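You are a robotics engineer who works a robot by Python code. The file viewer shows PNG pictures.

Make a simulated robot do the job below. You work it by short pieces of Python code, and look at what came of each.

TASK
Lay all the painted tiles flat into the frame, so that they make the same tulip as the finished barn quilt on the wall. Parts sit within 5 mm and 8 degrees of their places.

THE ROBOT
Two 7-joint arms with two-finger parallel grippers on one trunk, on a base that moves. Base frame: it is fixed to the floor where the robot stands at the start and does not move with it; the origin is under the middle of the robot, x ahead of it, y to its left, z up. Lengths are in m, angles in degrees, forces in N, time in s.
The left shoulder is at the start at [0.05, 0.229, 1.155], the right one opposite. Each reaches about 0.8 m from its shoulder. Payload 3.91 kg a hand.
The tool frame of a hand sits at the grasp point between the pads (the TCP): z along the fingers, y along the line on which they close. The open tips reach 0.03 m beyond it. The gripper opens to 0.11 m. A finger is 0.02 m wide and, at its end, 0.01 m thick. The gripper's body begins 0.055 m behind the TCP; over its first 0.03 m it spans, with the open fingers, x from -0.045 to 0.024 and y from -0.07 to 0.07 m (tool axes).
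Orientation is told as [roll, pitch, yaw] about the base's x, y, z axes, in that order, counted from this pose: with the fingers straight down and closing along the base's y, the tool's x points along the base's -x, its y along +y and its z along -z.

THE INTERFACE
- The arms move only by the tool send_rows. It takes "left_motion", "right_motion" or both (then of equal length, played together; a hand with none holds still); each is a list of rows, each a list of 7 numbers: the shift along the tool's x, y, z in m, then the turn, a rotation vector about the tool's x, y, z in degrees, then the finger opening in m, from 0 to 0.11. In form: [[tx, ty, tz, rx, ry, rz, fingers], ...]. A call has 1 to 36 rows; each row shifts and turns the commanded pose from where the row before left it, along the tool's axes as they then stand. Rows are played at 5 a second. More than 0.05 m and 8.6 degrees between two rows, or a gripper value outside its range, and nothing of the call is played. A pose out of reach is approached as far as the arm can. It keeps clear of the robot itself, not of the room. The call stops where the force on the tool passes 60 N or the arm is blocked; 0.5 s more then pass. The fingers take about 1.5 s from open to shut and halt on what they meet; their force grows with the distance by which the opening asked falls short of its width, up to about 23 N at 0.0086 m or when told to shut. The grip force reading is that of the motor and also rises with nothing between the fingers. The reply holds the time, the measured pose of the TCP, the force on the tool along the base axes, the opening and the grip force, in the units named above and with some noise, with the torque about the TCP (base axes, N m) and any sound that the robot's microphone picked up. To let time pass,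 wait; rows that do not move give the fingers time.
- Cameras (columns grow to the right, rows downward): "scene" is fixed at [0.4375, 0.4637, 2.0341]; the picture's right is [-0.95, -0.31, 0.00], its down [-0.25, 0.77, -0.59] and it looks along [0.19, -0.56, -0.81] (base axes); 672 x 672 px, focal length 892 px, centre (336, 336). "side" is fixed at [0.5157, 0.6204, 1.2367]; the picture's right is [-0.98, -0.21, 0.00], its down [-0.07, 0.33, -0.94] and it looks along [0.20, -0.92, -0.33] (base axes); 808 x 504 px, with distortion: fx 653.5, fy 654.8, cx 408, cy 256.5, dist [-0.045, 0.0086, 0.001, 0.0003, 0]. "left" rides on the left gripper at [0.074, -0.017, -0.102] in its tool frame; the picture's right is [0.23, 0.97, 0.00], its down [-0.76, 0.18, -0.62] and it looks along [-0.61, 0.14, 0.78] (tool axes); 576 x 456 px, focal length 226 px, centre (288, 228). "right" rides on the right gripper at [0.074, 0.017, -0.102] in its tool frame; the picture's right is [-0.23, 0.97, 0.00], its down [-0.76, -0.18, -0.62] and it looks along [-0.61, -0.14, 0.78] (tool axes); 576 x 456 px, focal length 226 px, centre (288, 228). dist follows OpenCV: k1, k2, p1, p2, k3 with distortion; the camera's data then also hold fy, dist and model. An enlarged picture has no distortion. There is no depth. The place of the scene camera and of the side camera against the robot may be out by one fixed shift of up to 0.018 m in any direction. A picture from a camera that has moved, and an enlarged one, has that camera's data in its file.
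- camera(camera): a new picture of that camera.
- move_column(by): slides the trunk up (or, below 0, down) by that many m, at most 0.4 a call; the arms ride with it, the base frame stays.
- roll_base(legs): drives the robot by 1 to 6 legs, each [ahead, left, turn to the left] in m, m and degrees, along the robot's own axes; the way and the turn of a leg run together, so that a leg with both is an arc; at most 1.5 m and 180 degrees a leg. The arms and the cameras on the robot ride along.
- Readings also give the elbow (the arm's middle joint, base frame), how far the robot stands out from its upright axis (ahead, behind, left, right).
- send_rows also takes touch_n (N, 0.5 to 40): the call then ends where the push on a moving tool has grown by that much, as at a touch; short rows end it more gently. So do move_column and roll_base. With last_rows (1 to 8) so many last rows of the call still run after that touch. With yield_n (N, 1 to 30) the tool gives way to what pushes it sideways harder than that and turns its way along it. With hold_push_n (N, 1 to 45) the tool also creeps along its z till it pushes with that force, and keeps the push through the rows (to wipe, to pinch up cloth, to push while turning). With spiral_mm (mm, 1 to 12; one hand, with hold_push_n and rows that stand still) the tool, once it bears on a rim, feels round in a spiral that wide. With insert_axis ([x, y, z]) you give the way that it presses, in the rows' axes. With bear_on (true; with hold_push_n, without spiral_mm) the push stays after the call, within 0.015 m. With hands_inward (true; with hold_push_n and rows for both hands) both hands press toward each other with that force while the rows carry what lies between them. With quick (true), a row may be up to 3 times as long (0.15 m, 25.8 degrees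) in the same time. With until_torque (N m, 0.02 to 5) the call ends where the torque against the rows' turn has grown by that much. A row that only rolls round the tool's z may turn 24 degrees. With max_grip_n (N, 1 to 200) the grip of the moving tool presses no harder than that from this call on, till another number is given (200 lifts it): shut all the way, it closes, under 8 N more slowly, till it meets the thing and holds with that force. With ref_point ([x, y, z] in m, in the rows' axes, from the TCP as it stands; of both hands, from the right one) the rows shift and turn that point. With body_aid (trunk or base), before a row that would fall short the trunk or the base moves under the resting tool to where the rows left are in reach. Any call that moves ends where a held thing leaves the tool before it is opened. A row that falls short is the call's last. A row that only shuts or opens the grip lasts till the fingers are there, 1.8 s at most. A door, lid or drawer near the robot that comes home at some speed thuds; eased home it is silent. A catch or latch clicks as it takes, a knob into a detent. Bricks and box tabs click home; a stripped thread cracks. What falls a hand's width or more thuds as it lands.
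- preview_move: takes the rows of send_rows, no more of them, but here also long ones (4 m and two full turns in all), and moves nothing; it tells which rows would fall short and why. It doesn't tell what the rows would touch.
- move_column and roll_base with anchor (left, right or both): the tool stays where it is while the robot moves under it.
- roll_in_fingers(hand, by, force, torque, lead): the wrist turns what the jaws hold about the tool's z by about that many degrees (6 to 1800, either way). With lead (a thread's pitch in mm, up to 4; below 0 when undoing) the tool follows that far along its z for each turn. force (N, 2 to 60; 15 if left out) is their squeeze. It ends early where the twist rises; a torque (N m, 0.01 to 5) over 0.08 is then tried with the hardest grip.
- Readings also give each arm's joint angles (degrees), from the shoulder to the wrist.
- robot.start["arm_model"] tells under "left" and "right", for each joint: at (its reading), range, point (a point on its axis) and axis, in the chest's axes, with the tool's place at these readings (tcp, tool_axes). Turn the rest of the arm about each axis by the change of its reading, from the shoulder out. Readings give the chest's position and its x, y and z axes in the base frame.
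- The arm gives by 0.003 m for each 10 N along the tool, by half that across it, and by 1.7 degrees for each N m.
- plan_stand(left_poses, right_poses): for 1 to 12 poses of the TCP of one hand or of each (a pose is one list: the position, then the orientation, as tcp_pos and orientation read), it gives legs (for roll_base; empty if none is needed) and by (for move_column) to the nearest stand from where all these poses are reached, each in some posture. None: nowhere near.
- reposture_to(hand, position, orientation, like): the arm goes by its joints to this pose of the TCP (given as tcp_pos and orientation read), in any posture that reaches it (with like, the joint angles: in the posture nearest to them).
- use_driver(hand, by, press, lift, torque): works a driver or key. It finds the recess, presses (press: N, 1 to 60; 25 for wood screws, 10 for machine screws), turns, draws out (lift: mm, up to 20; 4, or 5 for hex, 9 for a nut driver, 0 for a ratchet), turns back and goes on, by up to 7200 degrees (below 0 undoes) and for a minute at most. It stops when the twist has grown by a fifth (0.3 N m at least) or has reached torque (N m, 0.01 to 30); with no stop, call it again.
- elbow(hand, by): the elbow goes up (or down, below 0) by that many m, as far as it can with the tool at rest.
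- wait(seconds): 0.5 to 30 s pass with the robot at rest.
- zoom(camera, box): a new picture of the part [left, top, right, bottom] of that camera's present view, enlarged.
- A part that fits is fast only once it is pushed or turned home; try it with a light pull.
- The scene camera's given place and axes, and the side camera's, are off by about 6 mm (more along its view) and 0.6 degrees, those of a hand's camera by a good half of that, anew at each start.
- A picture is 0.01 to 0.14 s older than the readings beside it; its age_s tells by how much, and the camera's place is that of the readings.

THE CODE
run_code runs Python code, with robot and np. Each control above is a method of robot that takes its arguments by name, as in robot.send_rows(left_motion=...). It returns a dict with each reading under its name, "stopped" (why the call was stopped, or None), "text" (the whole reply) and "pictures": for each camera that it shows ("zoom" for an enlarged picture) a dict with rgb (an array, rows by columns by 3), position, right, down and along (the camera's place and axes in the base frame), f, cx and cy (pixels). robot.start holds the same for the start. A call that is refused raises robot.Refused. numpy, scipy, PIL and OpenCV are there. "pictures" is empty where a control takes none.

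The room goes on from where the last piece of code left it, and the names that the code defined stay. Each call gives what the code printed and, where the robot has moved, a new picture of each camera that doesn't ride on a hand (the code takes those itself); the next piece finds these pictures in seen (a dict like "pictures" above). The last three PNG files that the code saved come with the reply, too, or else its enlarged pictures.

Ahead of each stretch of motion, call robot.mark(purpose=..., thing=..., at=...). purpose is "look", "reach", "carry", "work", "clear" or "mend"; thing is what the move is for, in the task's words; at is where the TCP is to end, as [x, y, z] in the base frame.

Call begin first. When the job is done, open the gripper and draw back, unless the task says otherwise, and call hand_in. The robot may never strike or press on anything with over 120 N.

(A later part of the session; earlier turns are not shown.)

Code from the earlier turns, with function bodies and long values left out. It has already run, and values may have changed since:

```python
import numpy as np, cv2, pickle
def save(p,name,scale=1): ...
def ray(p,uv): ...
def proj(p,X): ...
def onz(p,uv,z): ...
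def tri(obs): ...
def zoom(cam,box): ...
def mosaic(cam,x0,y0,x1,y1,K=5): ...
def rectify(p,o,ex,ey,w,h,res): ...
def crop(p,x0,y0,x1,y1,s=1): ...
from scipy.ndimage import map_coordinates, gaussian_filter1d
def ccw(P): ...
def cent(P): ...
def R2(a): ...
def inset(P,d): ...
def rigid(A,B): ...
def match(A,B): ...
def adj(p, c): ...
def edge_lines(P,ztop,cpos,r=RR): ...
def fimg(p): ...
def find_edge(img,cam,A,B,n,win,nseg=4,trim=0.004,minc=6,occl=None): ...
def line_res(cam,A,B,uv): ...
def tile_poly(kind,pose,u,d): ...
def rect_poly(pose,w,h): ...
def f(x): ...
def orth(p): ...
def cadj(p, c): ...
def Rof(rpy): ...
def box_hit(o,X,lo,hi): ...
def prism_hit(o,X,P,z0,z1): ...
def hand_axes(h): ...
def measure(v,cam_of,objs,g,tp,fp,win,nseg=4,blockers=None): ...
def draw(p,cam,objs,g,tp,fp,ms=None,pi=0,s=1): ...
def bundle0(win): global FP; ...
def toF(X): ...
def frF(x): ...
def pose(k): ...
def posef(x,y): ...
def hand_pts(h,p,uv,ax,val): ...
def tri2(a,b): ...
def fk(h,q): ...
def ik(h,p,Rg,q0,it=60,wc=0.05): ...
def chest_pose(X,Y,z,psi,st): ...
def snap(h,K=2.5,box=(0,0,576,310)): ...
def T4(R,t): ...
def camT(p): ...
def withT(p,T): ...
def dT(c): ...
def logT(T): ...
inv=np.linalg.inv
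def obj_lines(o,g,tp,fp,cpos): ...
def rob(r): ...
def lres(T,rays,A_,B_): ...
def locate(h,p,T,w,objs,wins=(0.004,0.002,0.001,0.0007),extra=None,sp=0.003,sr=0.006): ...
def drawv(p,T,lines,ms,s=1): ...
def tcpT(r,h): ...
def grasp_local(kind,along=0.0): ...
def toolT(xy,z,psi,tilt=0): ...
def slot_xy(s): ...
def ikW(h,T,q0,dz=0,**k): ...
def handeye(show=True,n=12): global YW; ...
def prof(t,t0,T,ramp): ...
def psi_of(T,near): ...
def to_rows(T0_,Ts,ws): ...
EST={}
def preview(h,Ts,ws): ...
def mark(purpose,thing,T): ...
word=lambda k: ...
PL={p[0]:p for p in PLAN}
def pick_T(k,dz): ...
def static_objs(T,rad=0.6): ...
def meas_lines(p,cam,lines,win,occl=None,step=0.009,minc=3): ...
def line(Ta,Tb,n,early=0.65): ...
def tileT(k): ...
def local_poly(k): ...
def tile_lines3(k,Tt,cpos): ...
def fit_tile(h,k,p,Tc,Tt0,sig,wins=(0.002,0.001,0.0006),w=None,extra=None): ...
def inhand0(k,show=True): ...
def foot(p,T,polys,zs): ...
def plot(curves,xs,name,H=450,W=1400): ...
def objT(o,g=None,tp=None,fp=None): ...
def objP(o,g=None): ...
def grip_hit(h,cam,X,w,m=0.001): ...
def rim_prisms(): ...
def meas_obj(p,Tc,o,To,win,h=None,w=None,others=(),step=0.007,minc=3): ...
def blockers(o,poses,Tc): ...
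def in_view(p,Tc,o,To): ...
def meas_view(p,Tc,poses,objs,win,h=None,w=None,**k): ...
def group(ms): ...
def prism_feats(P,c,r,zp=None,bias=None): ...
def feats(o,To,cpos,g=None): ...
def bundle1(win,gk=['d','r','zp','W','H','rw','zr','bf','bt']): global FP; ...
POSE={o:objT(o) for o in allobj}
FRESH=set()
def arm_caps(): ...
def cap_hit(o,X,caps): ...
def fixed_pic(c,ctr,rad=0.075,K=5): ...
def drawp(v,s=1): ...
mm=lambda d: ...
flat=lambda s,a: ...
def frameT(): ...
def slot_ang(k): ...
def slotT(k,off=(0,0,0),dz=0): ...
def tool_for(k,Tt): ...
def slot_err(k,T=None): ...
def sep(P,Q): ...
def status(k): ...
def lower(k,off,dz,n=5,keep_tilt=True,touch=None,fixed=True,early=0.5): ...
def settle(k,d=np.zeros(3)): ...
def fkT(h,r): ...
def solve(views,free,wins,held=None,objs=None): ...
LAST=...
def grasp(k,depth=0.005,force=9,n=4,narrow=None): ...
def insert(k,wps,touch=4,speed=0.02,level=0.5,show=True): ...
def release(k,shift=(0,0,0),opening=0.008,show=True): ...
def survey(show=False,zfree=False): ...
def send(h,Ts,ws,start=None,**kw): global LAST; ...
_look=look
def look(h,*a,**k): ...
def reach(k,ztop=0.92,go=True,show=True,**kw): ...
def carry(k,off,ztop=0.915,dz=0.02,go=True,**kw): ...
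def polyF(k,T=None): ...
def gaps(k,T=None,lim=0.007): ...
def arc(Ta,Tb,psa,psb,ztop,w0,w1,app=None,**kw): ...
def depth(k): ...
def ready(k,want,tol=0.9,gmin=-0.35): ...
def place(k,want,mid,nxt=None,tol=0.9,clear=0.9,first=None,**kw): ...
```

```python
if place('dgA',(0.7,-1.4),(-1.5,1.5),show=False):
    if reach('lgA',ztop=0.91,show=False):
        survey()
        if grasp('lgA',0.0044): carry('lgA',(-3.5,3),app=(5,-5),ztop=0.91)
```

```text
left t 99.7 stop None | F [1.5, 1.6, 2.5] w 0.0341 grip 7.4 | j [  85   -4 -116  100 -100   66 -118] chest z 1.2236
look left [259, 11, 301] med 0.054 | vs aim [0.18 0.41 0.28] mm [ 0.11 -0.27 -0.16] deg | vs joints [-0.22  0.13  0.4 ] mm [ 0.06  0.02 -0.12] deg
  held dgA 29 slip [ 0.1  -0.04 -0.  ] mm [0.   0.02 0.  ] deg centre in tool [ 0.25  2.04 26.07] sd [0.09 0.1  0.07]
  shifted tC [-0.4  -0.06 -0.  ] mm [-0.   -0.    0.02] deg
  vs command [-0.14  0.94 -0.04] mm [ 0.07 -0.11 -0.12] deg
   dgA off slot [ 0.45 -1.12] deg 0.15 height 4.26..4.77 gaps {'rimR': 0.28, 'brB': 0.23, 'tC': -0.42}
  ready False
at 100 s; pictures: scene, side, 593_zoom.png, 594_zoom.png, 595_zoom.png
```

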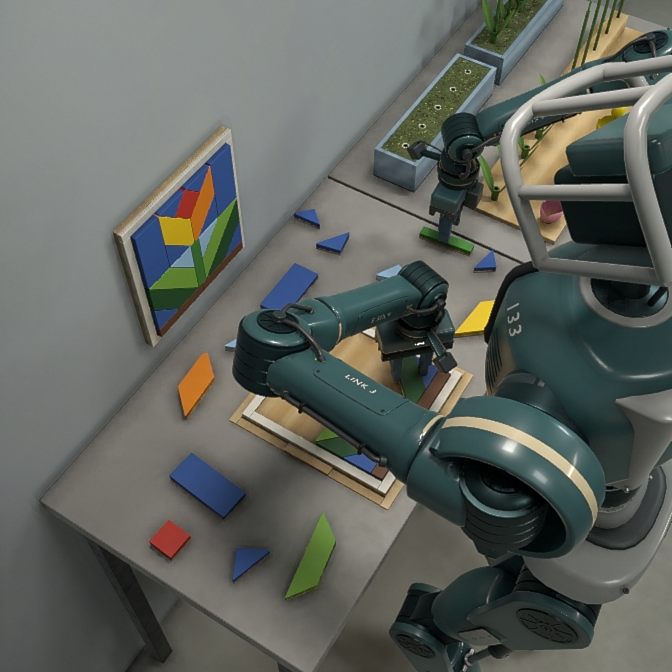

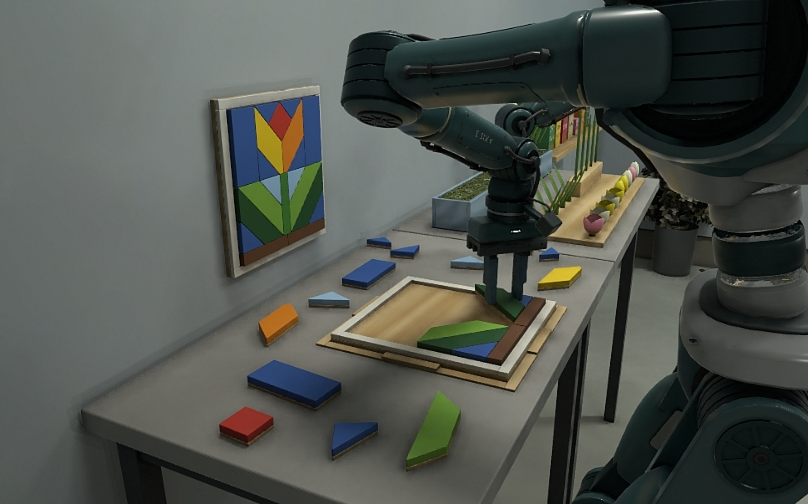

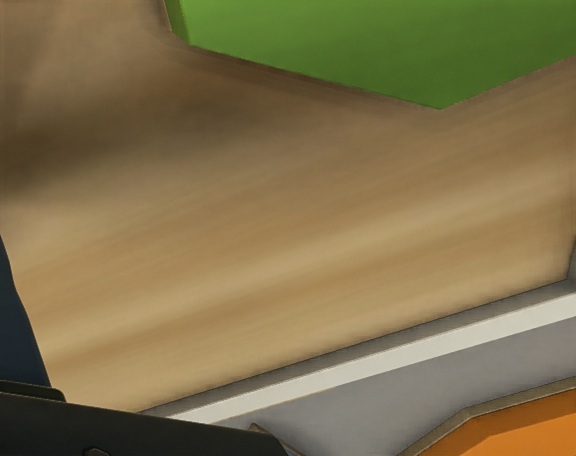

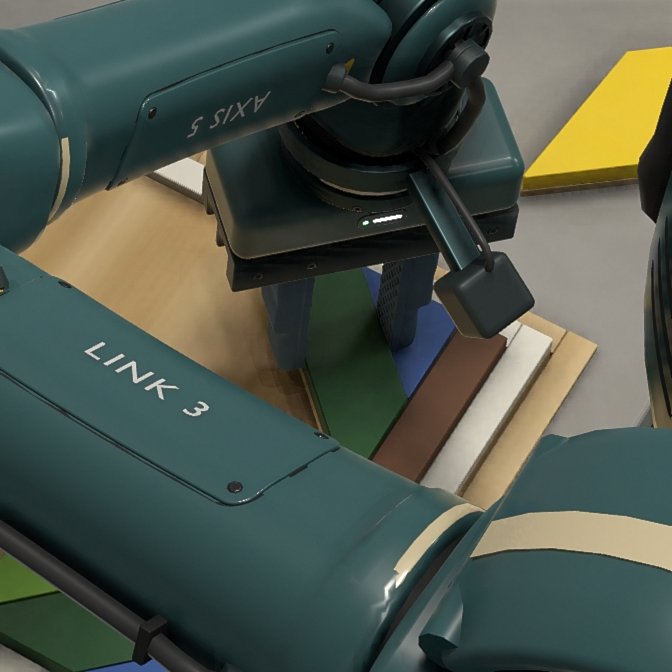

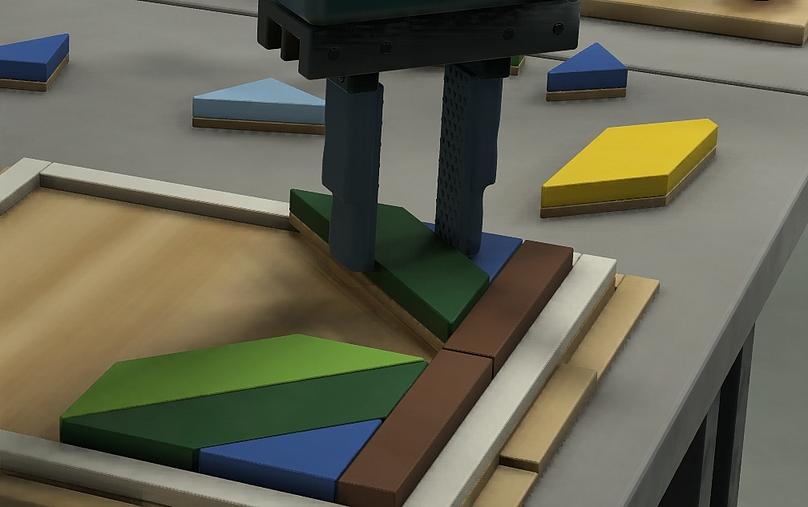

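```python
FRESH.add('tC'); release('dgA',show=False); status('tC')
if reach('lgA',ztop=0.91,show=False):
    survey()
    if grasp('lgA',0.0044): carry('lgA',(-3.5,3),app=(5,-5),ztop=0.91)
```

```text
left t 100.5 stop None | F [0.7, 1.0, 3.0] w 0.0421 grip 0.0 | j [  85   -4 -115  100 -100   66 -118] chest z 1.2235
look left [266, 11, 304] med 0.054 | vs aim [ 0.11 -1.25 -0.  ] mm [0.13 0.   0.09] deg | vs joints [-0.12  0.5   0.45] mm [ 0.04  0.02 -0.12] deg
  shifted tC [-0.12 -0.66 -0.  ] mm [0.   0.   0.22] deg
  shifted dgA [1.45 1.9  0.  ] mm [0.   0.   1.28] deg
  vs command [-0.01 -0.5  -0.03] mm [ 0.18 -0.08 -0.01] deg
   dgA off slot [-1.67  0.51] deg 1.47 height -0.01..0.02 gaps {'rimR': 2.67, 'brB': 0.53, 'tC': 1.88}
   tC off slot [ 0.45 -0.06] deg 0.26 height -0.02..-0.01 gaps {'rimR': 0.18, 'brB': 1.38, 'dgA': 1.88}
reach lgA 25 every row is in reach
left t 105.8 stop None | F [0.6, 0.0, -0.8] w 0.0497 grip 0.1 | j [  84   70 -123  137 -122   67   -5] chest z 1.2241
look left [102] med 0.066 | vs aim [-0.25  1.28 -1.35] mm [ 0.32 -0.07 -0.24] deg | vs joints [ 0.34  0.07 -0.16] mm [ 0.18  0.09 -0.04] deg
  vs command [-0.25  1.28 -1.35] mm [ 0.32 -0.07 -0.24] deg
survey [312, 124] {'brA': [-0.8, -0.8, -0.0], 'brB': [0.2, -0.8, 0.0], 'tA': [-0.8, -0.7, 0.1], 'tC': [0.1, 0.0, 0.1], 'dgB': [0.6, -0.9, 0.1], 'lgB': [-0.5, -1.0, 0.0], 'dgA': [-1.6, 0.5, 1.6]}
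  shifted tA [0.43 0.18 0.  ] mm [ 0.   -0.    0.05] deg
  shifted dgB [0.48 0.41 0.  ] mm [-0.   -0.    0.23] deg
  shifted lgB [-0.31 -0.03  0.  ] mm [-0.    0.   -0.09] deg
  shifted dgA [-0.02 -0.32  0.  ] mm [0.   0.   0.12] deg
left t 108.0 stop None | F [0.3, 0.0, 0.2] w 0.0342 grip 8.6 | j [  80   67 -123  134 -124   64   -5] chest z 1.2241
look left [69] med 0.052 | vs aim [ 0.27 -0.99  1.85] mm [-0.1   0.09  0.21] deg | vs joints [ 0.34 -0.22  0.72] mm [ 0.22  0.13 -0.06] deg
  held lgA 25 moved [1.02 0.38 0.01] mm [-0.07 -0.02 -0.09] deg centre in tool [ 0.15 -2.01 23.74] sd [0.15 0.16 0.1 ]
  vs command [ 0.04 -0.08  0.76] mm [0.16 0.03 0.02] deg
carry lgA 26 every row is in reach
left t 113.4 stop None | F [-0.3, -0.5, 0.2] w 0.0341 grip 8.6 | j [  87    2 -115  101  -98   66 -124] chest z 1.222
look left [364, 23, 362] med 0.043 | vs aim [-0.28 -0.76  1.23] mm [ 0.05  0.25 -0.21] deg | vs joints [-0.36  0.57 -0.13] mm [ 0.05  0.02 -0.06] deg
  held lgA 25 slip [-0.03  0.07 -0.16] mm [0.   0.12 0.01] deg centre in tool [ 0.08 -2.04 23.9 ] sd [0.1  0.12 0.07]
  shifted dgB [-0.34 -0.13 -0.  ] mm [-0.   -0.    0.04] deg
  vs command [-0.28 -0.76  1.23] mm [ 0.05  0.25 -0.21] deg
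   lgA off slot [-2.76  2.63] deg 0.25 height 18.40..18.80 gaps {'rimR': 4.12, 'brB': 4.53, 'dgA': 1.32}
at 113 s; pictures: scene, side, left.png
```

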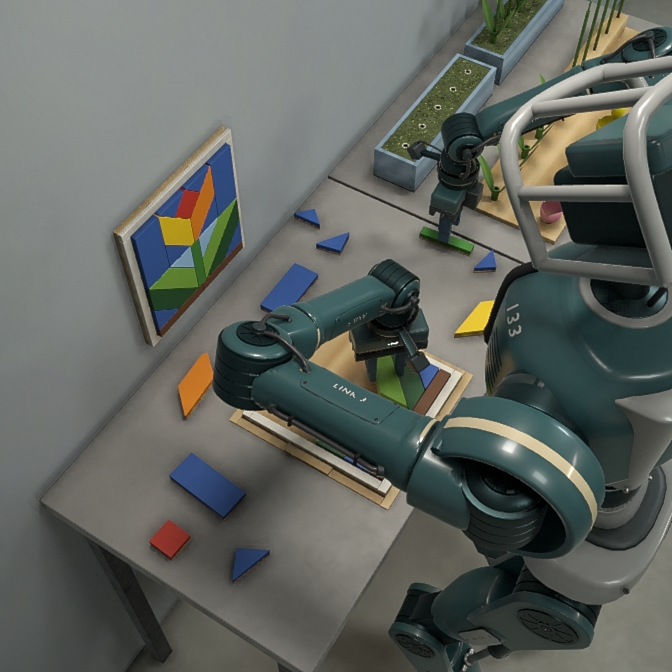

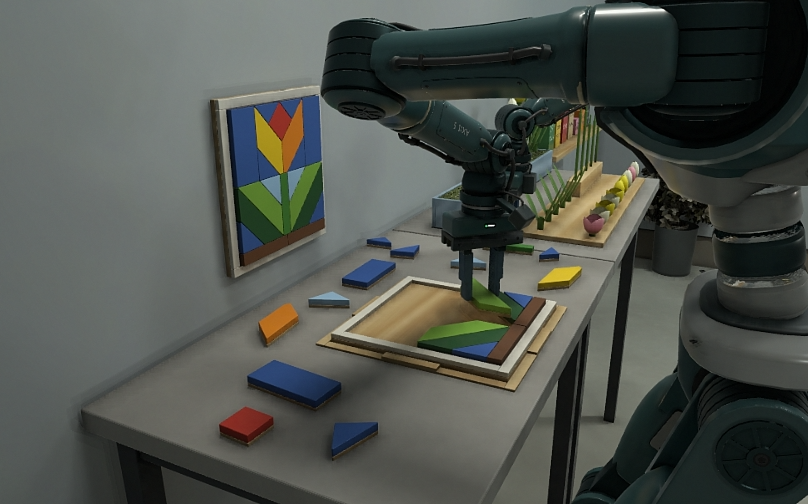

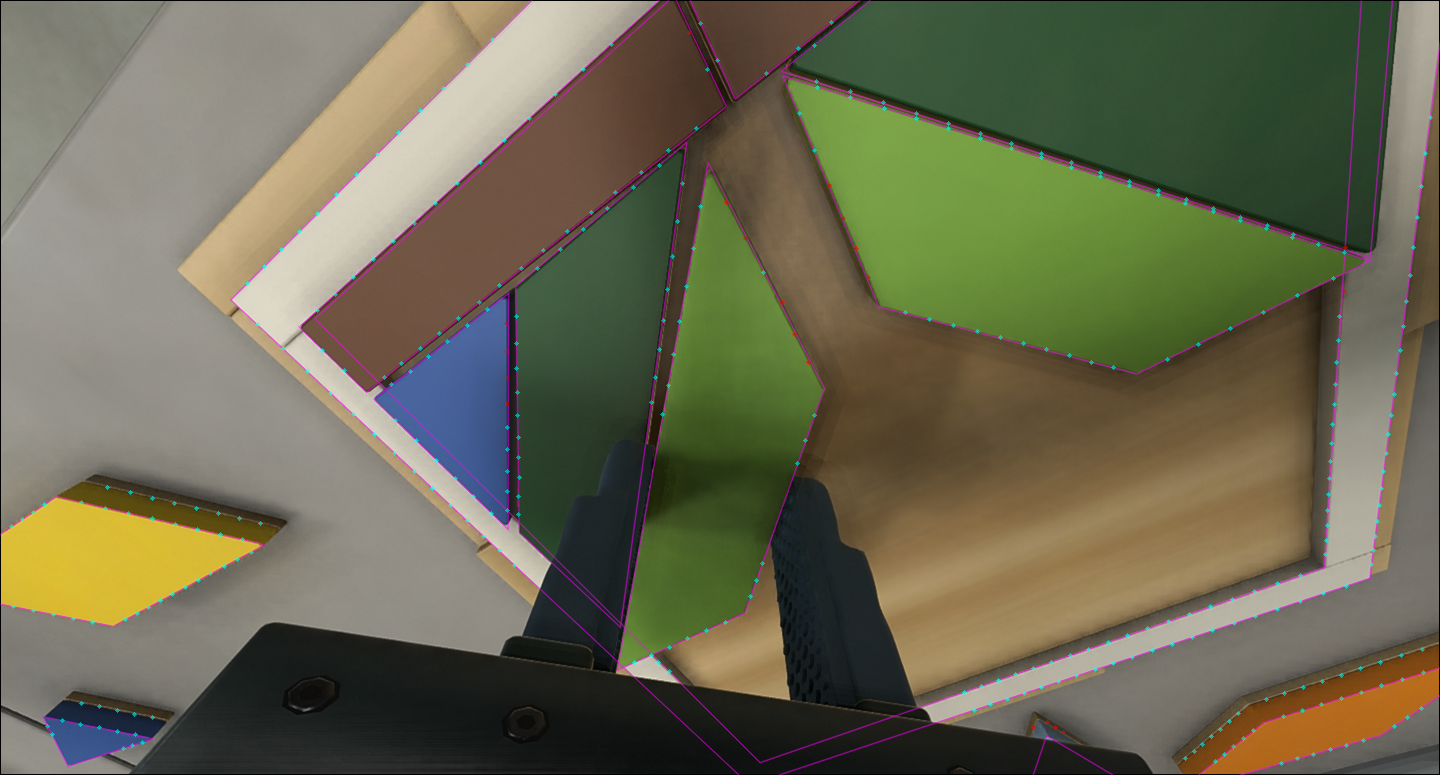

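```python
FRESH.update(['dgA','tC'])
def follow(o,k,T=None):
    """a tile that the held one pushes: first guess of its pose"""
hgt=depth('lgA')+1.2
Tp=POSE['dgA'].copy(); POSE['dgA']=slotT('dgA',(0.0003,-0.0010,0.002)); POSE['tC']=slotT('tC',(0.0003,-0.0003,0))
insert('lgA',[(-2.5,2.3,0.1,13),(-1.5,1.0,0,hgt+0.9),(0.9,-1.6,0,hgt)],level=0.8); status('dgA'); status('tC')
```

```text
left t 114.9 stop None | F [0.1, -0.8, -0.5] w 0.0341 grip 7.7 | j [  86    1 -116  100  -99   66 -124] chest z 1.222
look left [303, 20, 355] med 0.048 | vs aim [-0.5   1.99  0.24] mm [-0.05  0.13  0.22] deg | vs joints [-0.47  1.62  0.47] mm [ 0.04  0.06 -0.13] deg
  held lgA 25 slip [-0.03  0.05 -0.01] mm [-0.01  0.1  -0.05] deg centre in tool [ 2.000e-02 -2.050e+00  2.391e+01] sd [0.1  0.12 0.07]
  shifted tC [ 0.42  0.14 -0.  ] mm [0.   0.   0.26] deg
  shifted dgA [-0.82  0.36  0.  ] mm [0.   0.   0.28] deg
  vs command [-0.69  1.38  1.22] mm [-0.01  0.33  0.05] deg
   lgA off slot [-0.16  0.18] deg -0.26 height 6.90..7.16 gaps {'rimR': 1.18, 'brB': 2.41, 'dgA': 1.38}
   dgA off slot [-0.04 -1.81] deg 0.40 height 0.00..0.00 gaps {'rimR': 0.82, 'brB': -0.67, 'tC': -0.6}
   tC off slot [0.17 0.14] deg 0.26 height 0.00..0.00 gaps {'rimR': 0.45, 'brB': 1.53, 'dgA': -0.6}
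at 115 s; pictures: scene, side, left.png
```

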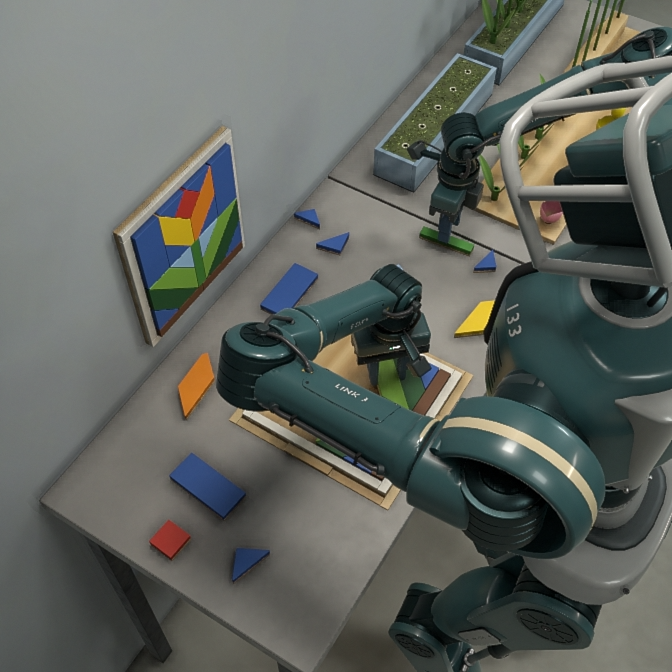

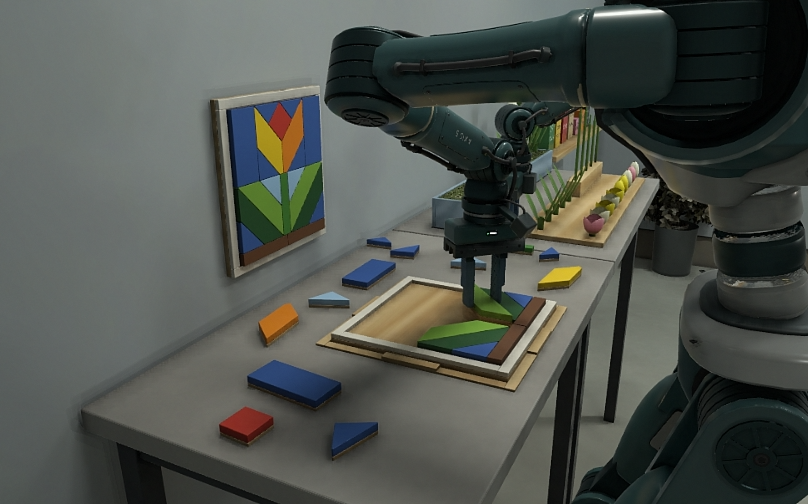

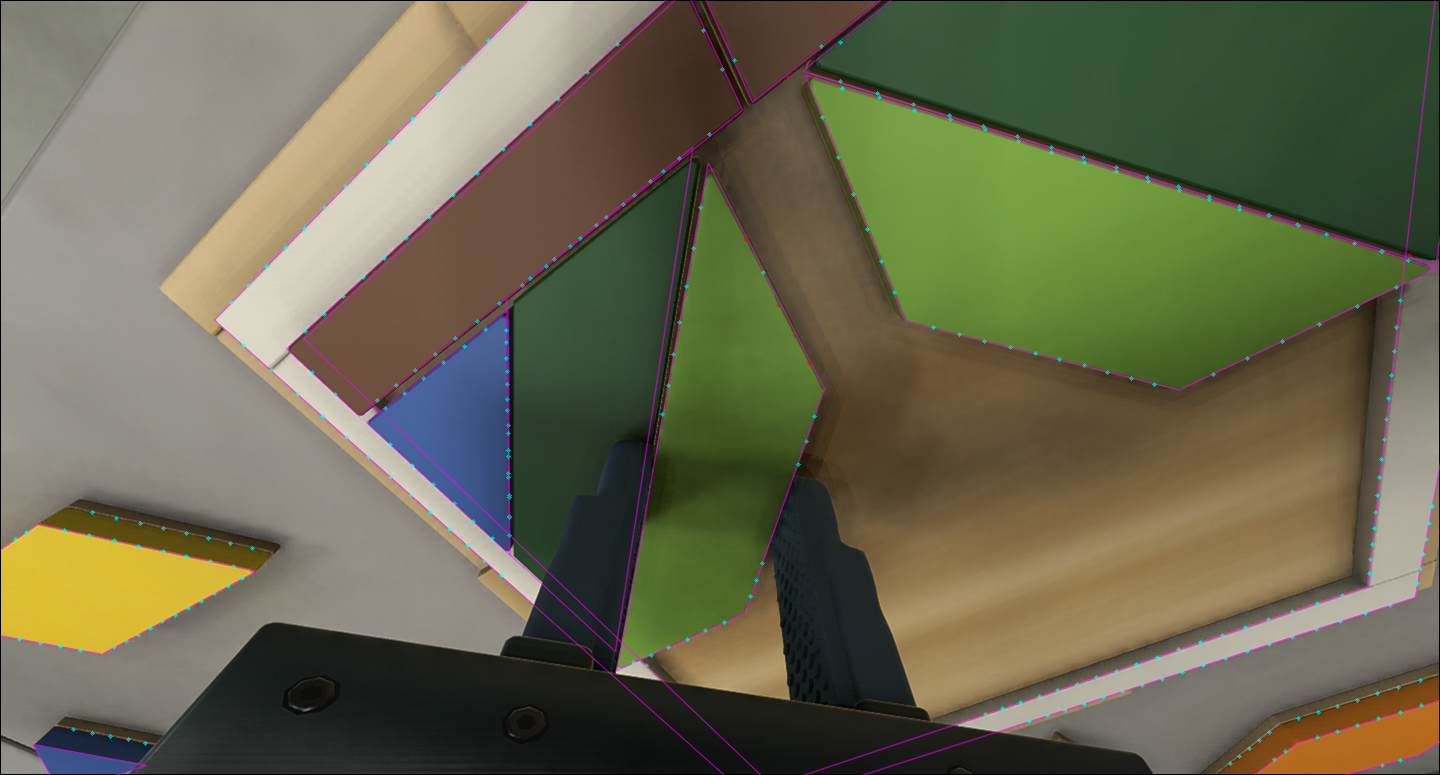

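```python
_find_edge=find_edge
def find_own(img,cam,A,B,n,win,nseg=4,trim=0.004,minc=3,occl=None):
    Ln=np.linalg.norm(B-A); res=[]
    if Ln<2.5*trim: trim=Ln*0.25
    ts=np.linspace(trim/Ln,1-trim/Ln,nseg+1); H,W=img.shape[:2]; n3=np.r_[n,0]
    for t0,t1 in zip(ts[:-1],ts[1:]):
        X=A+np.outer([t0,t1],B-A)
        if np.min((X-cam['position'])@cam['along'])<0.03: continue
        if occl is not None and occl(cam,A+np.outer(np.linspace(t0,t1,3),B-A)): continue
        uv=proj(cam,X); d=uv[1]-uv[0]; l=np.linalg.norm(d)
        if l<2: continue
        d/=l; m=np.array([d[1],-d[0]]); mid=X.mean(0); dn=(proj(cam,mid+n3*0.001)-proj(cam,mid))[0]
        if dn@m<0: m=-m
        sc=cam['f']/((mid-cam['position'])@cam['along']); w=max(win*sc,2.5); px=max(sc*0.001,1.6)
        s=np.arange(-w-3.2*px,w+2.01,0.25); tt=np.linspace(0,l,int(min(max(l,4),40)))
        Gd=uv[0]+tt[:,None,None]*d+s[None,:,None]*m-0.5
        if Gd[...,0].min()<1 or Gd[...,1].min()<1 or Gd[...,0].max()>W-2 or Gd[...,1].max()>H-2: continue
        pr=cv2.remap(img,Gd[...,0].astype(np.float32),Gd[...,1].astype(np.float32),cv2.INTER_LINEAR).mean(0)
        g=np.linalg.norm(gaussian_filter1d(pr,2.5,axis=0,order=1,mode='nearest'),axis=1)*4
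        c0=pr[:max(2,int(3*px))].mean(0); dist=np.linalg.norm(pr-c0,axis=1)/(np.linalg.norm(c0)+25); run=np.maximum.accumulate(dist)
        pk=[k for k in range(1,len(g)-1) if g[k]>=g[k-1] and g[k]>g[k+1] and abs(s[k])<=w and g[k]>=minc]
        if not pk: continue
        pen=np.array([run[max(0,k-int(4*1.15*px))] for k in pk]); sco=np.sqrt(g[pk])*np.exp(-0.5*(s[pk]/(w*1.2))**2)*np.exp(-(pen/0.2)**2)
        j=int(np.argmax(sco)); k=pk[j]
        if pen[j]>0.3: continue
        o=0.5*(g[k-1]-g[k+1])/(g[k-1]-2*g[k]+g[k+1]-1e-9); res.append((uv.mean(0)+(s[k]+o*0.25)*m,(t0+t1)/2,g[k]))
    return res
def meas_obj(p,Tc,o,To,win,h=None,w=None,others=(),step=0.007,minc=3):
    cam=withT(p,Tc); img=fimg(p); out=[]; R,t=To[:3,:3],To[:3,3]
    bl=[(inv(Tb),(inv(Tb)@Tc)[:3,3],P) for Tb,P in others]
    for i,ty,A_,B_,n,sg in feats(o,To,Tc[:3,3]):
        Aw,Bw=R@A_+t,R@B_+t; nw=R@np.r_[n,0]
        def oc(cam,X):
            if h and grip_hit(h,cam,X,w).any(): return True
            X=X-[0,0,0.002] if ty=='paint' else X+[0,0,0.0012]
            for Ti,c,P in bl:
                if prism_hit(c,X@Ti[:3,:3].T+Ti[:3,3],P,-0.015,0).any(): return True
            return False
        ns=max(2,int(np.linalg.norm(B_-A_)/step)); ww=win
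        if ty=='paint':
            c=inv(To)@Tc; hh=(c[:2,3]-A_[:2])@n; ww=min(win,0.0035*hh/np.hypot(hh,c[2,3])*0.7)
        for uv,tt,c in (find_edge if ty=='paint' else find_own)(img,cam,Aw,Bw,nw[:2],ww,ns,trim=0.005 if ty!='paint' else 0.0035,occl=oc,minc=minc):
            out.append(dict(o=o,i=i,ty=ty,uv=uv,ray=np.array([(uv[0]-p['cx'])/p['f'],(uv[1]-p['cy'])/p['f'],1]),A=A_,B=B_,sg=sg,c=c))
    return out
POSE['dgA']=slotT('dgA',(-0.0008,-0.0002,0.004)); FRESH.update(['dgA','tC','dgB'])
_look('left',fixed=True,add=False)
for k in('lgA','dgA','tC','dgB','lgB','tA'): status(k)
z=zoom('left',[190,50,334,164]); save(z,'a.png',2)
```

```text
look left [309, 19, 354] med 0.047 | vs aim [ 0.02  0.07 -0.03] mm [0.01 0.01 0.01] deg | vs joints [-0.45  1.69  0.43] mm [ 0.05  0.07 -0.12] deg
  held lgA 24 slip [-0.    0.03 -0.03] mm [-0.01  0.06 -0.02] deg centre in tool [ 0.   -2.07 23.93] sd [0.1  0.14 0.08]
  shifted dgB [-0.76 -0.97  0.  ] mm [ 0.   -0.   -0.02] deg
  shifted dgA [-0.51  0.12  0.  ] mm [ 0.    0.   -0.15] deg
   lgA off slot [-0.17  0.21] deg -0.29 height 6.93..7.16 gaps {'rimR': 1.17, 'brB': 2.44, 'dgA': 0.39}
   dgA off slot [-0.89 -0.71] deg 0.08 height 0.00..0.00 gaps {'rimR': 1.6, 'brB': 0.74, 'tC': 0.71}
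   tC off slot [0.17 0.16] deg 0.28 height 0.00..0.01 gaps {'rimR': 0.46, 'brB': 1.53, 'dgA': 0.71}
   dgB off slot [-0.44 -2.05] deg 0.16 height 0.01..0.03 gaps {'rimL': 0.1, 'brA': -0.47, 'tA': 0.26, 'lgB': 1.21}
   lgB off slot [-0.68 -0.87] deg 0.29 height -0.03..-0.01 gaps {'rimL': 0.32, 'brA': 1.42, 'dgB': 1.21}
   tA off slot [-0.93 -1.01] deg 0.08 height -0.00..0.01 gaps {'rimL': -0.28, 'brA': 0.47, 'dgB': 0.26}
at 115 s; pictures: left.png, a.png
```

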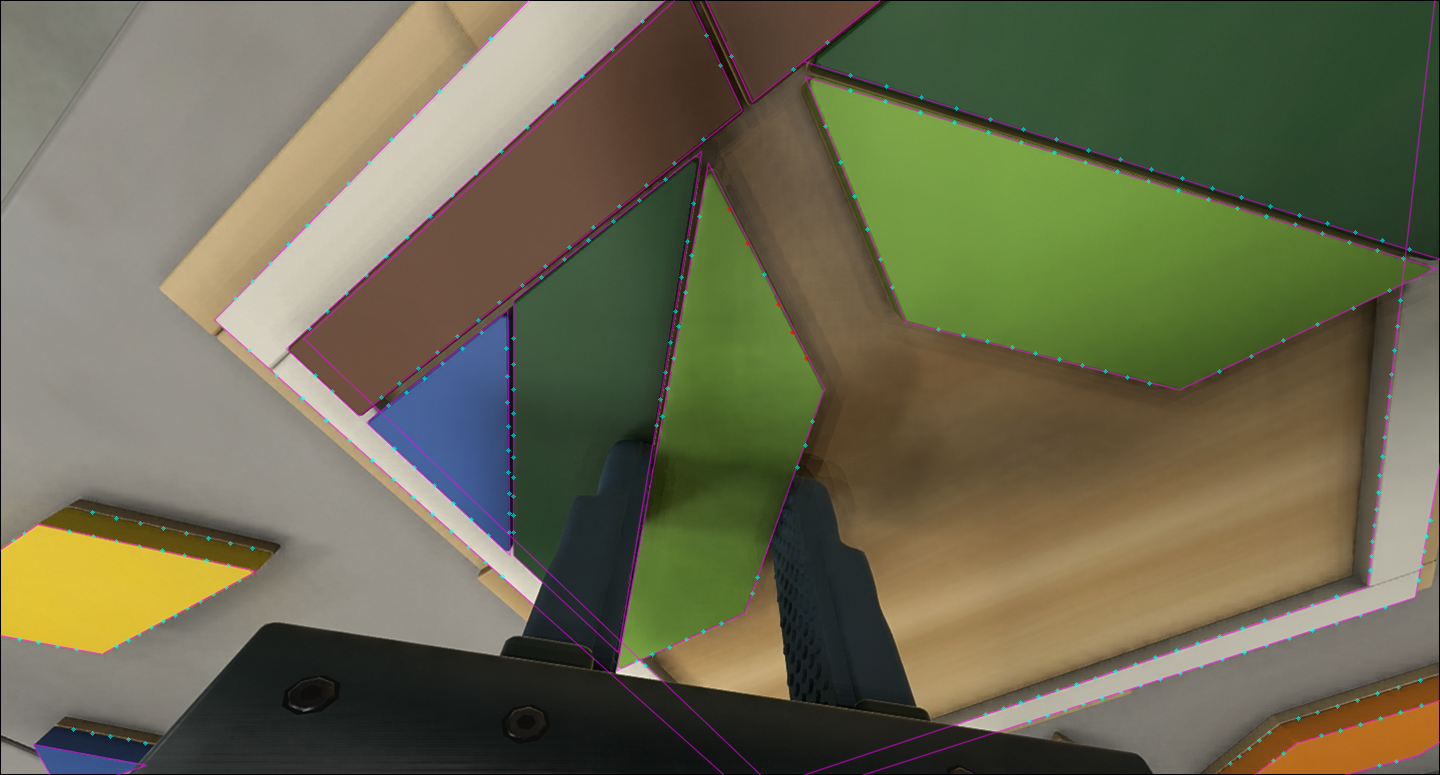

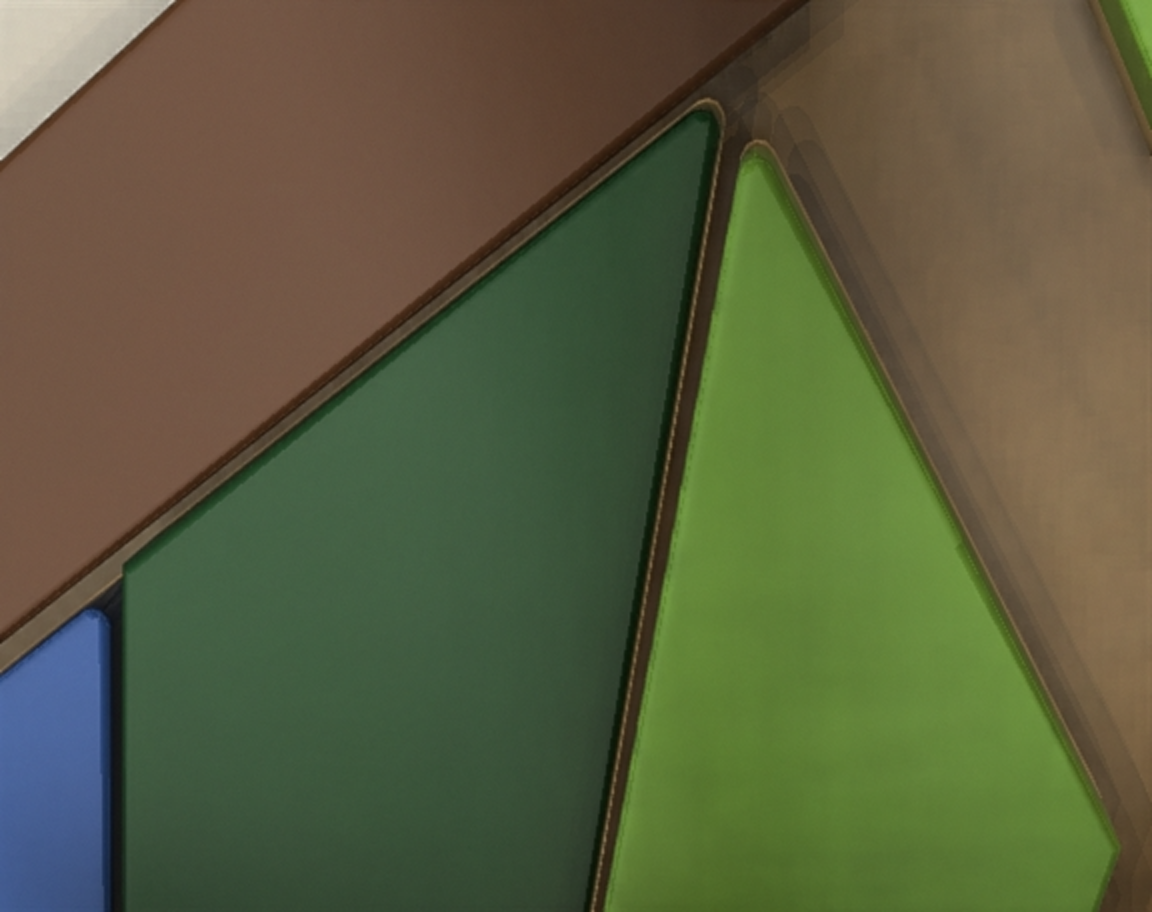

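```python
POSE['dgB']=slotT('dgB',(-0.0005,-0.0012,0)); POSE['dgA']=slotT('dgA',(0.0,-0.0011,0)); FRESH.update(['dgA','tC'])
insert('lgA',[(0.9,-1.5,0,7.1)],level=0); status('dgA'); status('tC')
if ready('lgA',(0.9,-1.5),gmin=-0.8): FRESH.update(['dgA','tC']); release('lgA'); status('dgA'); status('tC')
```

```text
left t 116.0 stop None | F [3.5, 0.4, 0.3] w 0.0341 grip 9.0 | j [  86    0 -116  100  -99   66 -123] chest z 1.222
look left [300, 18, 354] med 0.047 | vs aim [ 0.06 -0.48  0.41] mm [-0.09 -0.02 -0.12] deg | vs joints [-0.48  0.75 -0.08] mm [ 0.11  0.02 -0.01] deg
  held lgA 24 slip [-0.    0.04  0.01] mm [-0.03  0.03 -0.01] deg centre in tool [-0.03 -2.1  23.92] sd [0.1  0.14 0.08]
  shifted tC [-0.88 -0.6  -0.  ] mm [ 0.    0.   -0.18] deg
  shifted dgB [ 0.12 -0.44  0.  ] mm [ 0.   -0.   -0.39] deg
  shifted dgA [-0.97 -0.48  0.  ] mm [-0.    0.   -1.15] deg
  vs command [-0.48  0.69  1.35] mm [-0.08  0.26 -0.07] deg
   lgA off slot [ 1.18 -1.75] deg 0.12 height 6.56..6.83 gaps {'rimR': 0.1, 'brB': 0.29, 'dgA': -1.18}
   dgA off slot [ 0.45 -1.96] deg -1.13 height 0.00..0.00 gaps {'rimR': -0.93, 'brB': -0.14, 'tC': -0.81}
   tC off slot [ 0.74 -0.61] deg 0.11 height 0.01..0.01 gaps {'rimR': -0.08, 'brB': 0.92, 'dgA': -0.81}
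  ready False
at 116 s; pictures: scene, side, left.png
```

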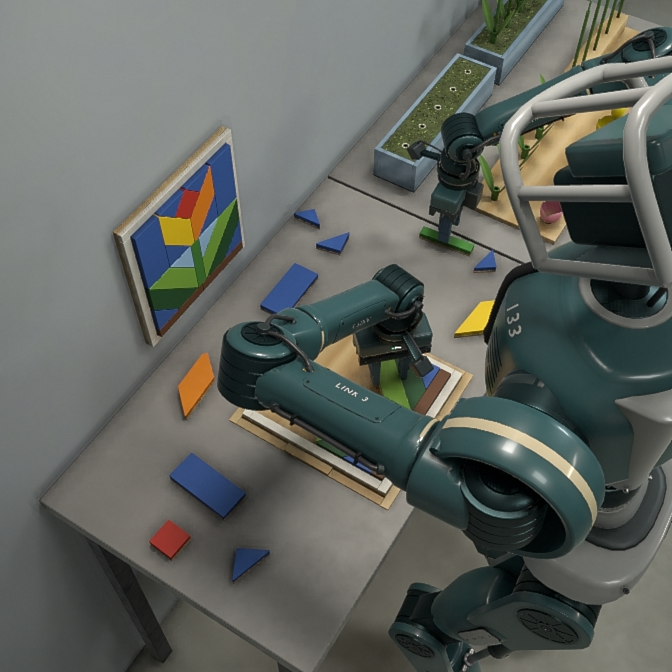

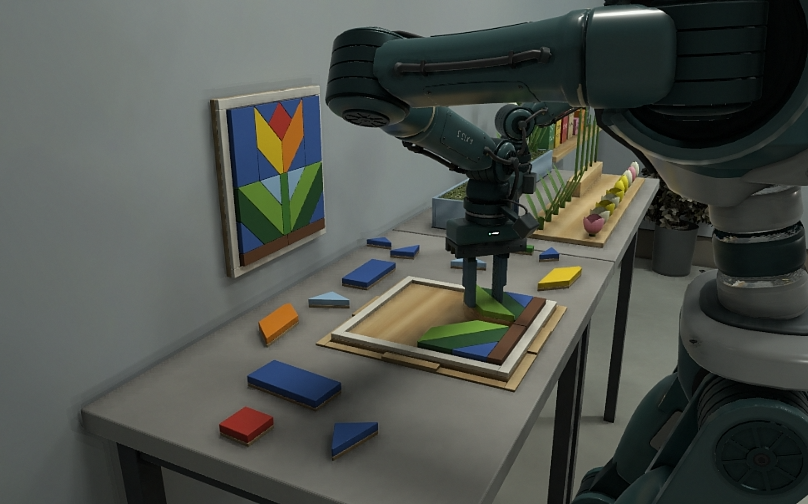

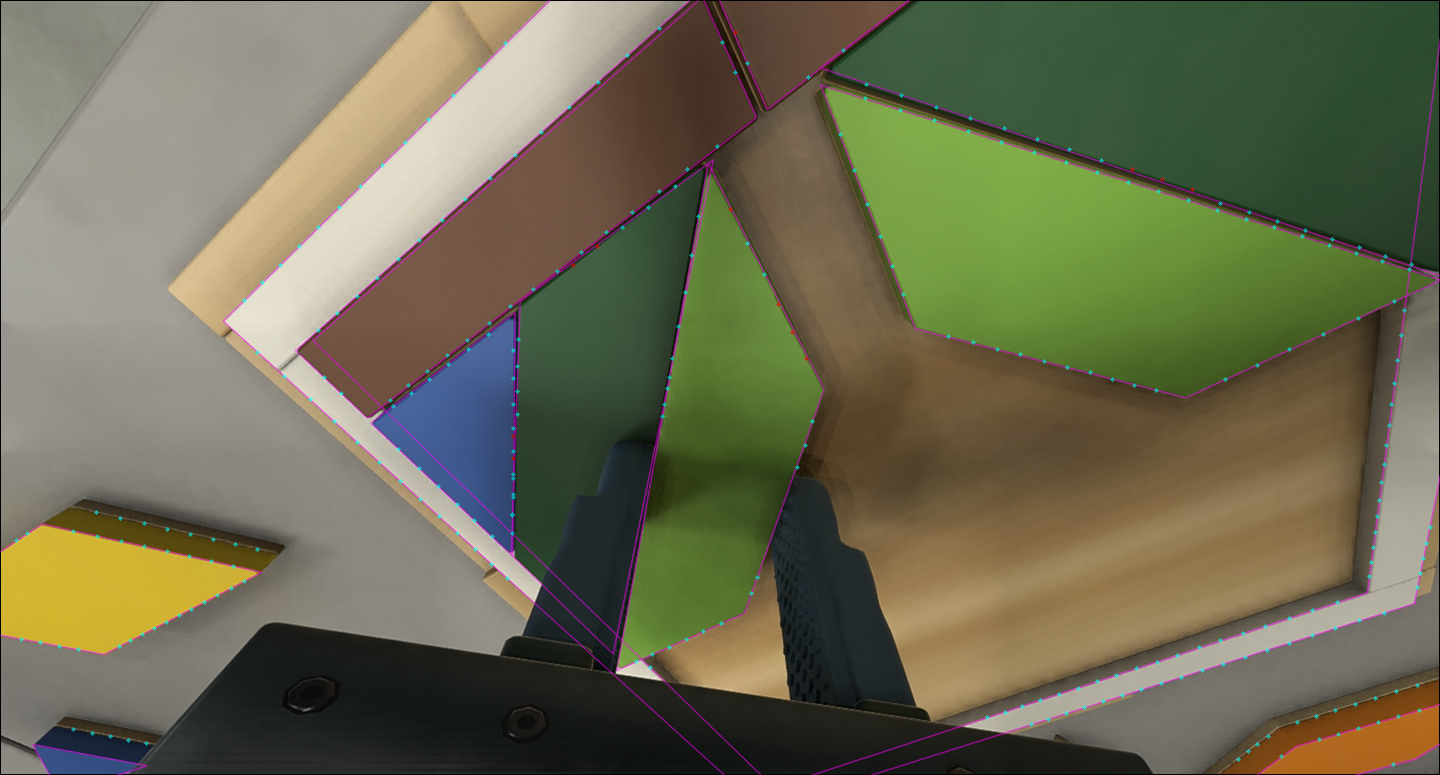

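```python
POSE['dgA']=slotT('dgA',(0.0006,-0.0013,0)); POSE['tC']=slotT('tC',(0.0007,-0.0008,0)); FRESH.clear()
release('lgA',(-0.6,0.6,0.2)); status('dgA'); status('tC')
```

```text
left t 116.9 stop None | F [0.0, 0.0, -0.1] w 0.0422 grip 0.0 | j [  86    0 -116  100  -99   66 -123] chest z 1.222
look left [334, 18, 359] med 0.044 | vs aim [ 0.12 -1.34  0.14] mm [ 0.01 -0.03  0.02] deg | vs joints [-0.65  1.15 -0.05] mm [ 0.01  0.01 -0.09] deg
  shifted lgA [-0.05  0.64  0.  ] mm [-0.    0.   -0.12] deg
  vs command [-0.26 -0.79  1.22] mm [-0.06  0.18 -0.04] deg
   lgA off slot [ 1.48 -1.38] deg 0.00 height 0.00..0.02 gaps {'rimR': -0.29, 'brB': 0.72, 'dgA': -0.31}
   dgA off slot [ 0.39 -1.07] deg 0.01 height 0.00..0.00 gaps {'rimR': 0.31, 'brB': 0.5, 'tC': 0.67, 'lgA': -0.31}
   tC off slot [ 0.74 -0.68] deg 0.02 height -0.00..0.00 gaps {'rimR': -0.05, 'brB': 0.86, 'dgA': 0.67}
at 117 s; pictures: scene, side, left.png
```

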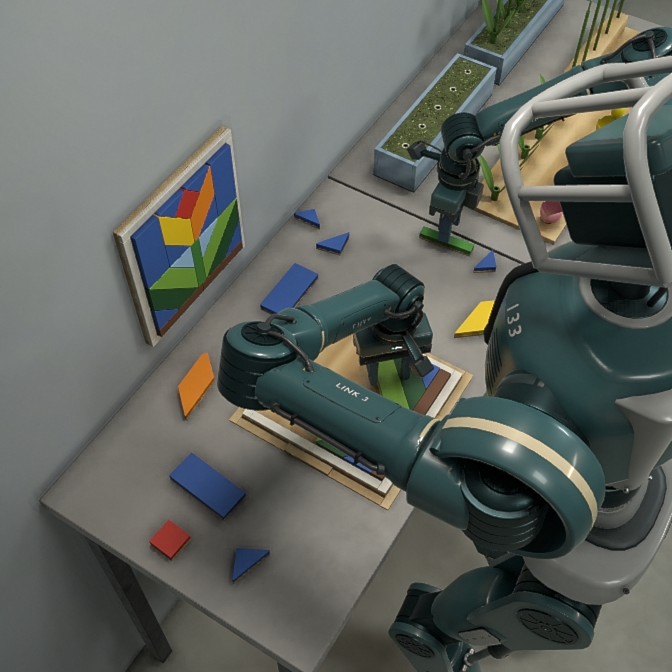

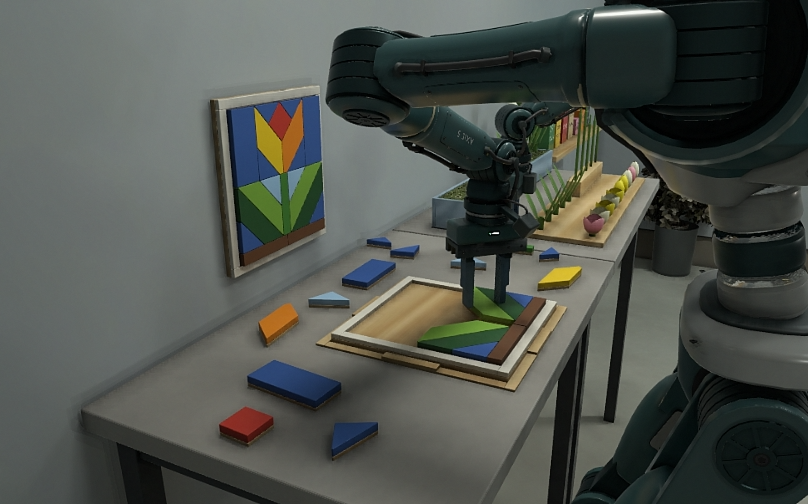

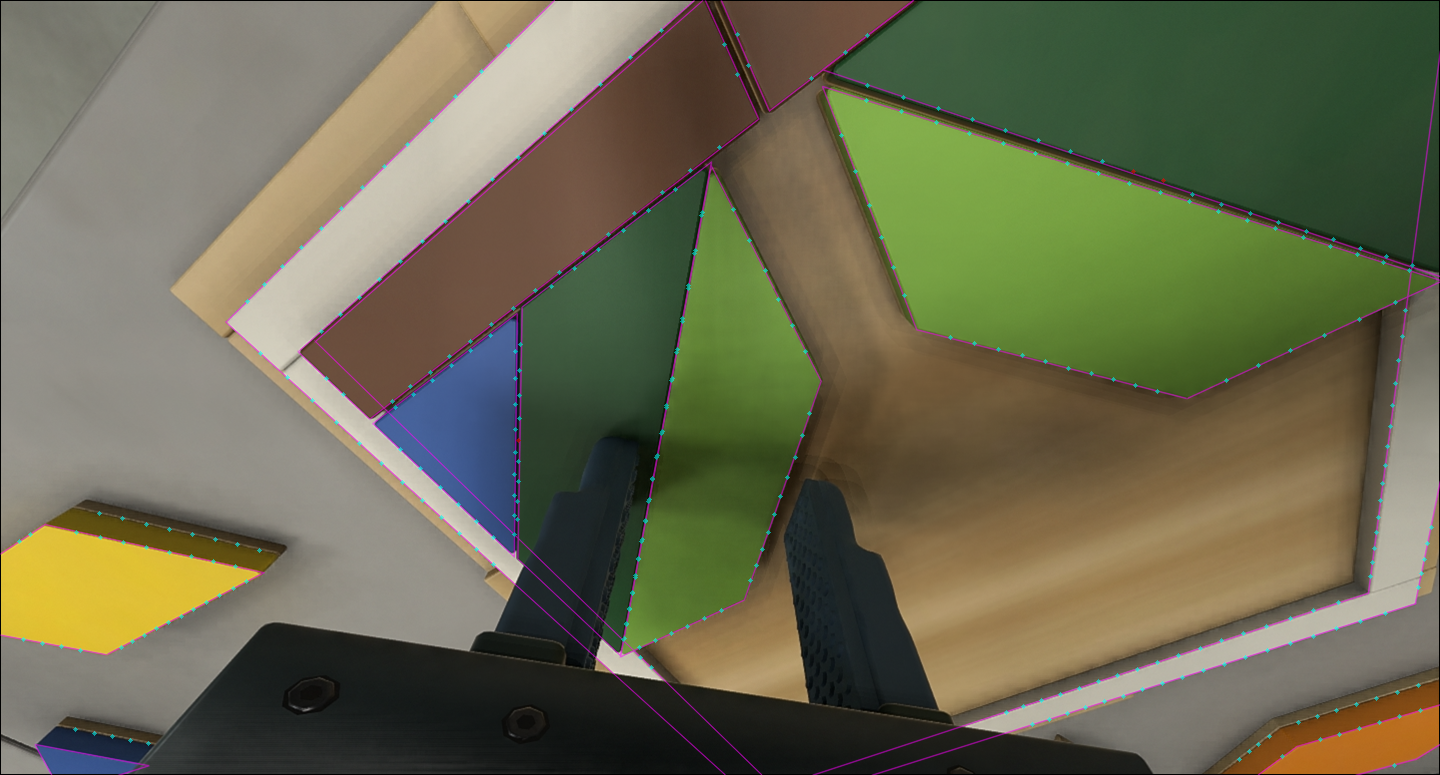

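```python
if reach('lbA',show=False):
    survey(show=False); look('right',show=False)
    if grasp('stem',0.0042): carry('stem',(0.35,4.5),app=(0,-6))
```

```text
reach lbA 15 every row is in reach
left t 120.4 stop None | F [-0.1, -0.3, -0.4] w 0.05 grip 0.0 | j [  81   -3 -108   45  -85   71 -110] chest z 1.222
look left [176] med 0.064 | vs aim [-0.58 -0.2   1.08] mm [-0.13 -0.09  0.22] deg | vs joints [-0.92 -0.24  0.29] mm [-0.04  0.14 -0.12] deg
  vs command [-0.58 -0.2   1.08] mm [-0.13 -0.09  0.22] deg
survey [101, 508] {'brA': [-0.8, -0.7, -0.0], 'brB': [0.4, -0.8, 0.1], 'tA': [-0.9, -0.9, 0.0], 'tC': [0.7, -0.8, 0.0], 'dgB': [0.2, -1.0, 0.1], 'lgB': [-0.8, -0.9, 0.2], 'dgA': [0.7, -1.2, 0.1], 'lgA': [1.4, -1.6, -0.0]}
  shifted dgB [0.7  0.55 0.  ] mm [-0.  -0.   0.5] deg
  shifted dgA [-0.03 -0.41 -0.  ] mm [0.   0.   0.07] deg
look right [138] med 0.086 | vs aim [ 0.36 -0.05  0.54] mm [-0.01  0.13  0.04] deg | vs joints [0.2  0.22 0.58] mm [-0.01 -0.07 -0.09] deg
  vs command [-0.85  0.2  -0.87] mm [-0.19 -0.04 -0.1 ] deg
right t 122.7 stop None | F [-0.3, 1.0, -0.5] w 0.019 grip 8.8 | j [  84   72 -116  106 -102   61   33] chest z 1.222
look right [61] med 0.040 | vs aim [ 1.39 -1.07 -0.17] mm [-0.22 -0.21 -0.05] deg | vs joints [ 0.06 -0.15  0.85] mm [-0.01 -0.12 -0.06] deg
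  held stem 19 moved [-1.24 -0.05  0.  ] mm [-0.01 -0.    0.08] deg centre in tool [-1.34 -0.27 25.97] sd [0.17 0.19 0.1 ]
  vs command [ 0.7  -0.86 -0.86] mm [-0.37 -0.24 -0.13] deg
carry stem 17 every row is in reach
right t 126.5 stop None | F [-0.3, 0.5, -0.8] w 0.019 grip 7.8 | j [  79   16 -106  112 -107   77  100] chest z 1.219
look right [293, 22, 373] med 0.071 | vs aim [ 1.61 -0.61 -0.12] mm [-0.13 -0.22  0.21] deg | vs joints [-0.26 -0.45 -0.78] mm [-0.    0.06 -0.02] deg
  held stem 19 slip [0.09 0.11 0.27] mm [-0.03 -0.08  0.07] deg centre in tool [-1.23 -0.18 25.69] sd [0.08 0.08 0.07]
  shifted dgA [-0.94 -0.18  0.  ] mm [0.   0.   0.19] deg
  vs command [ 1.61 -0.61 -0.12] mm [-0.13 -0.22  0.21] deg
   stem off slot [-0.14  6.15] deg -0.13 height 20.15..20.63 gaps {'dgB': 5.46, 'lgB': 1.23, 'lgA': 2.31}
at 127 s; pictures: scene, side, right.png
```

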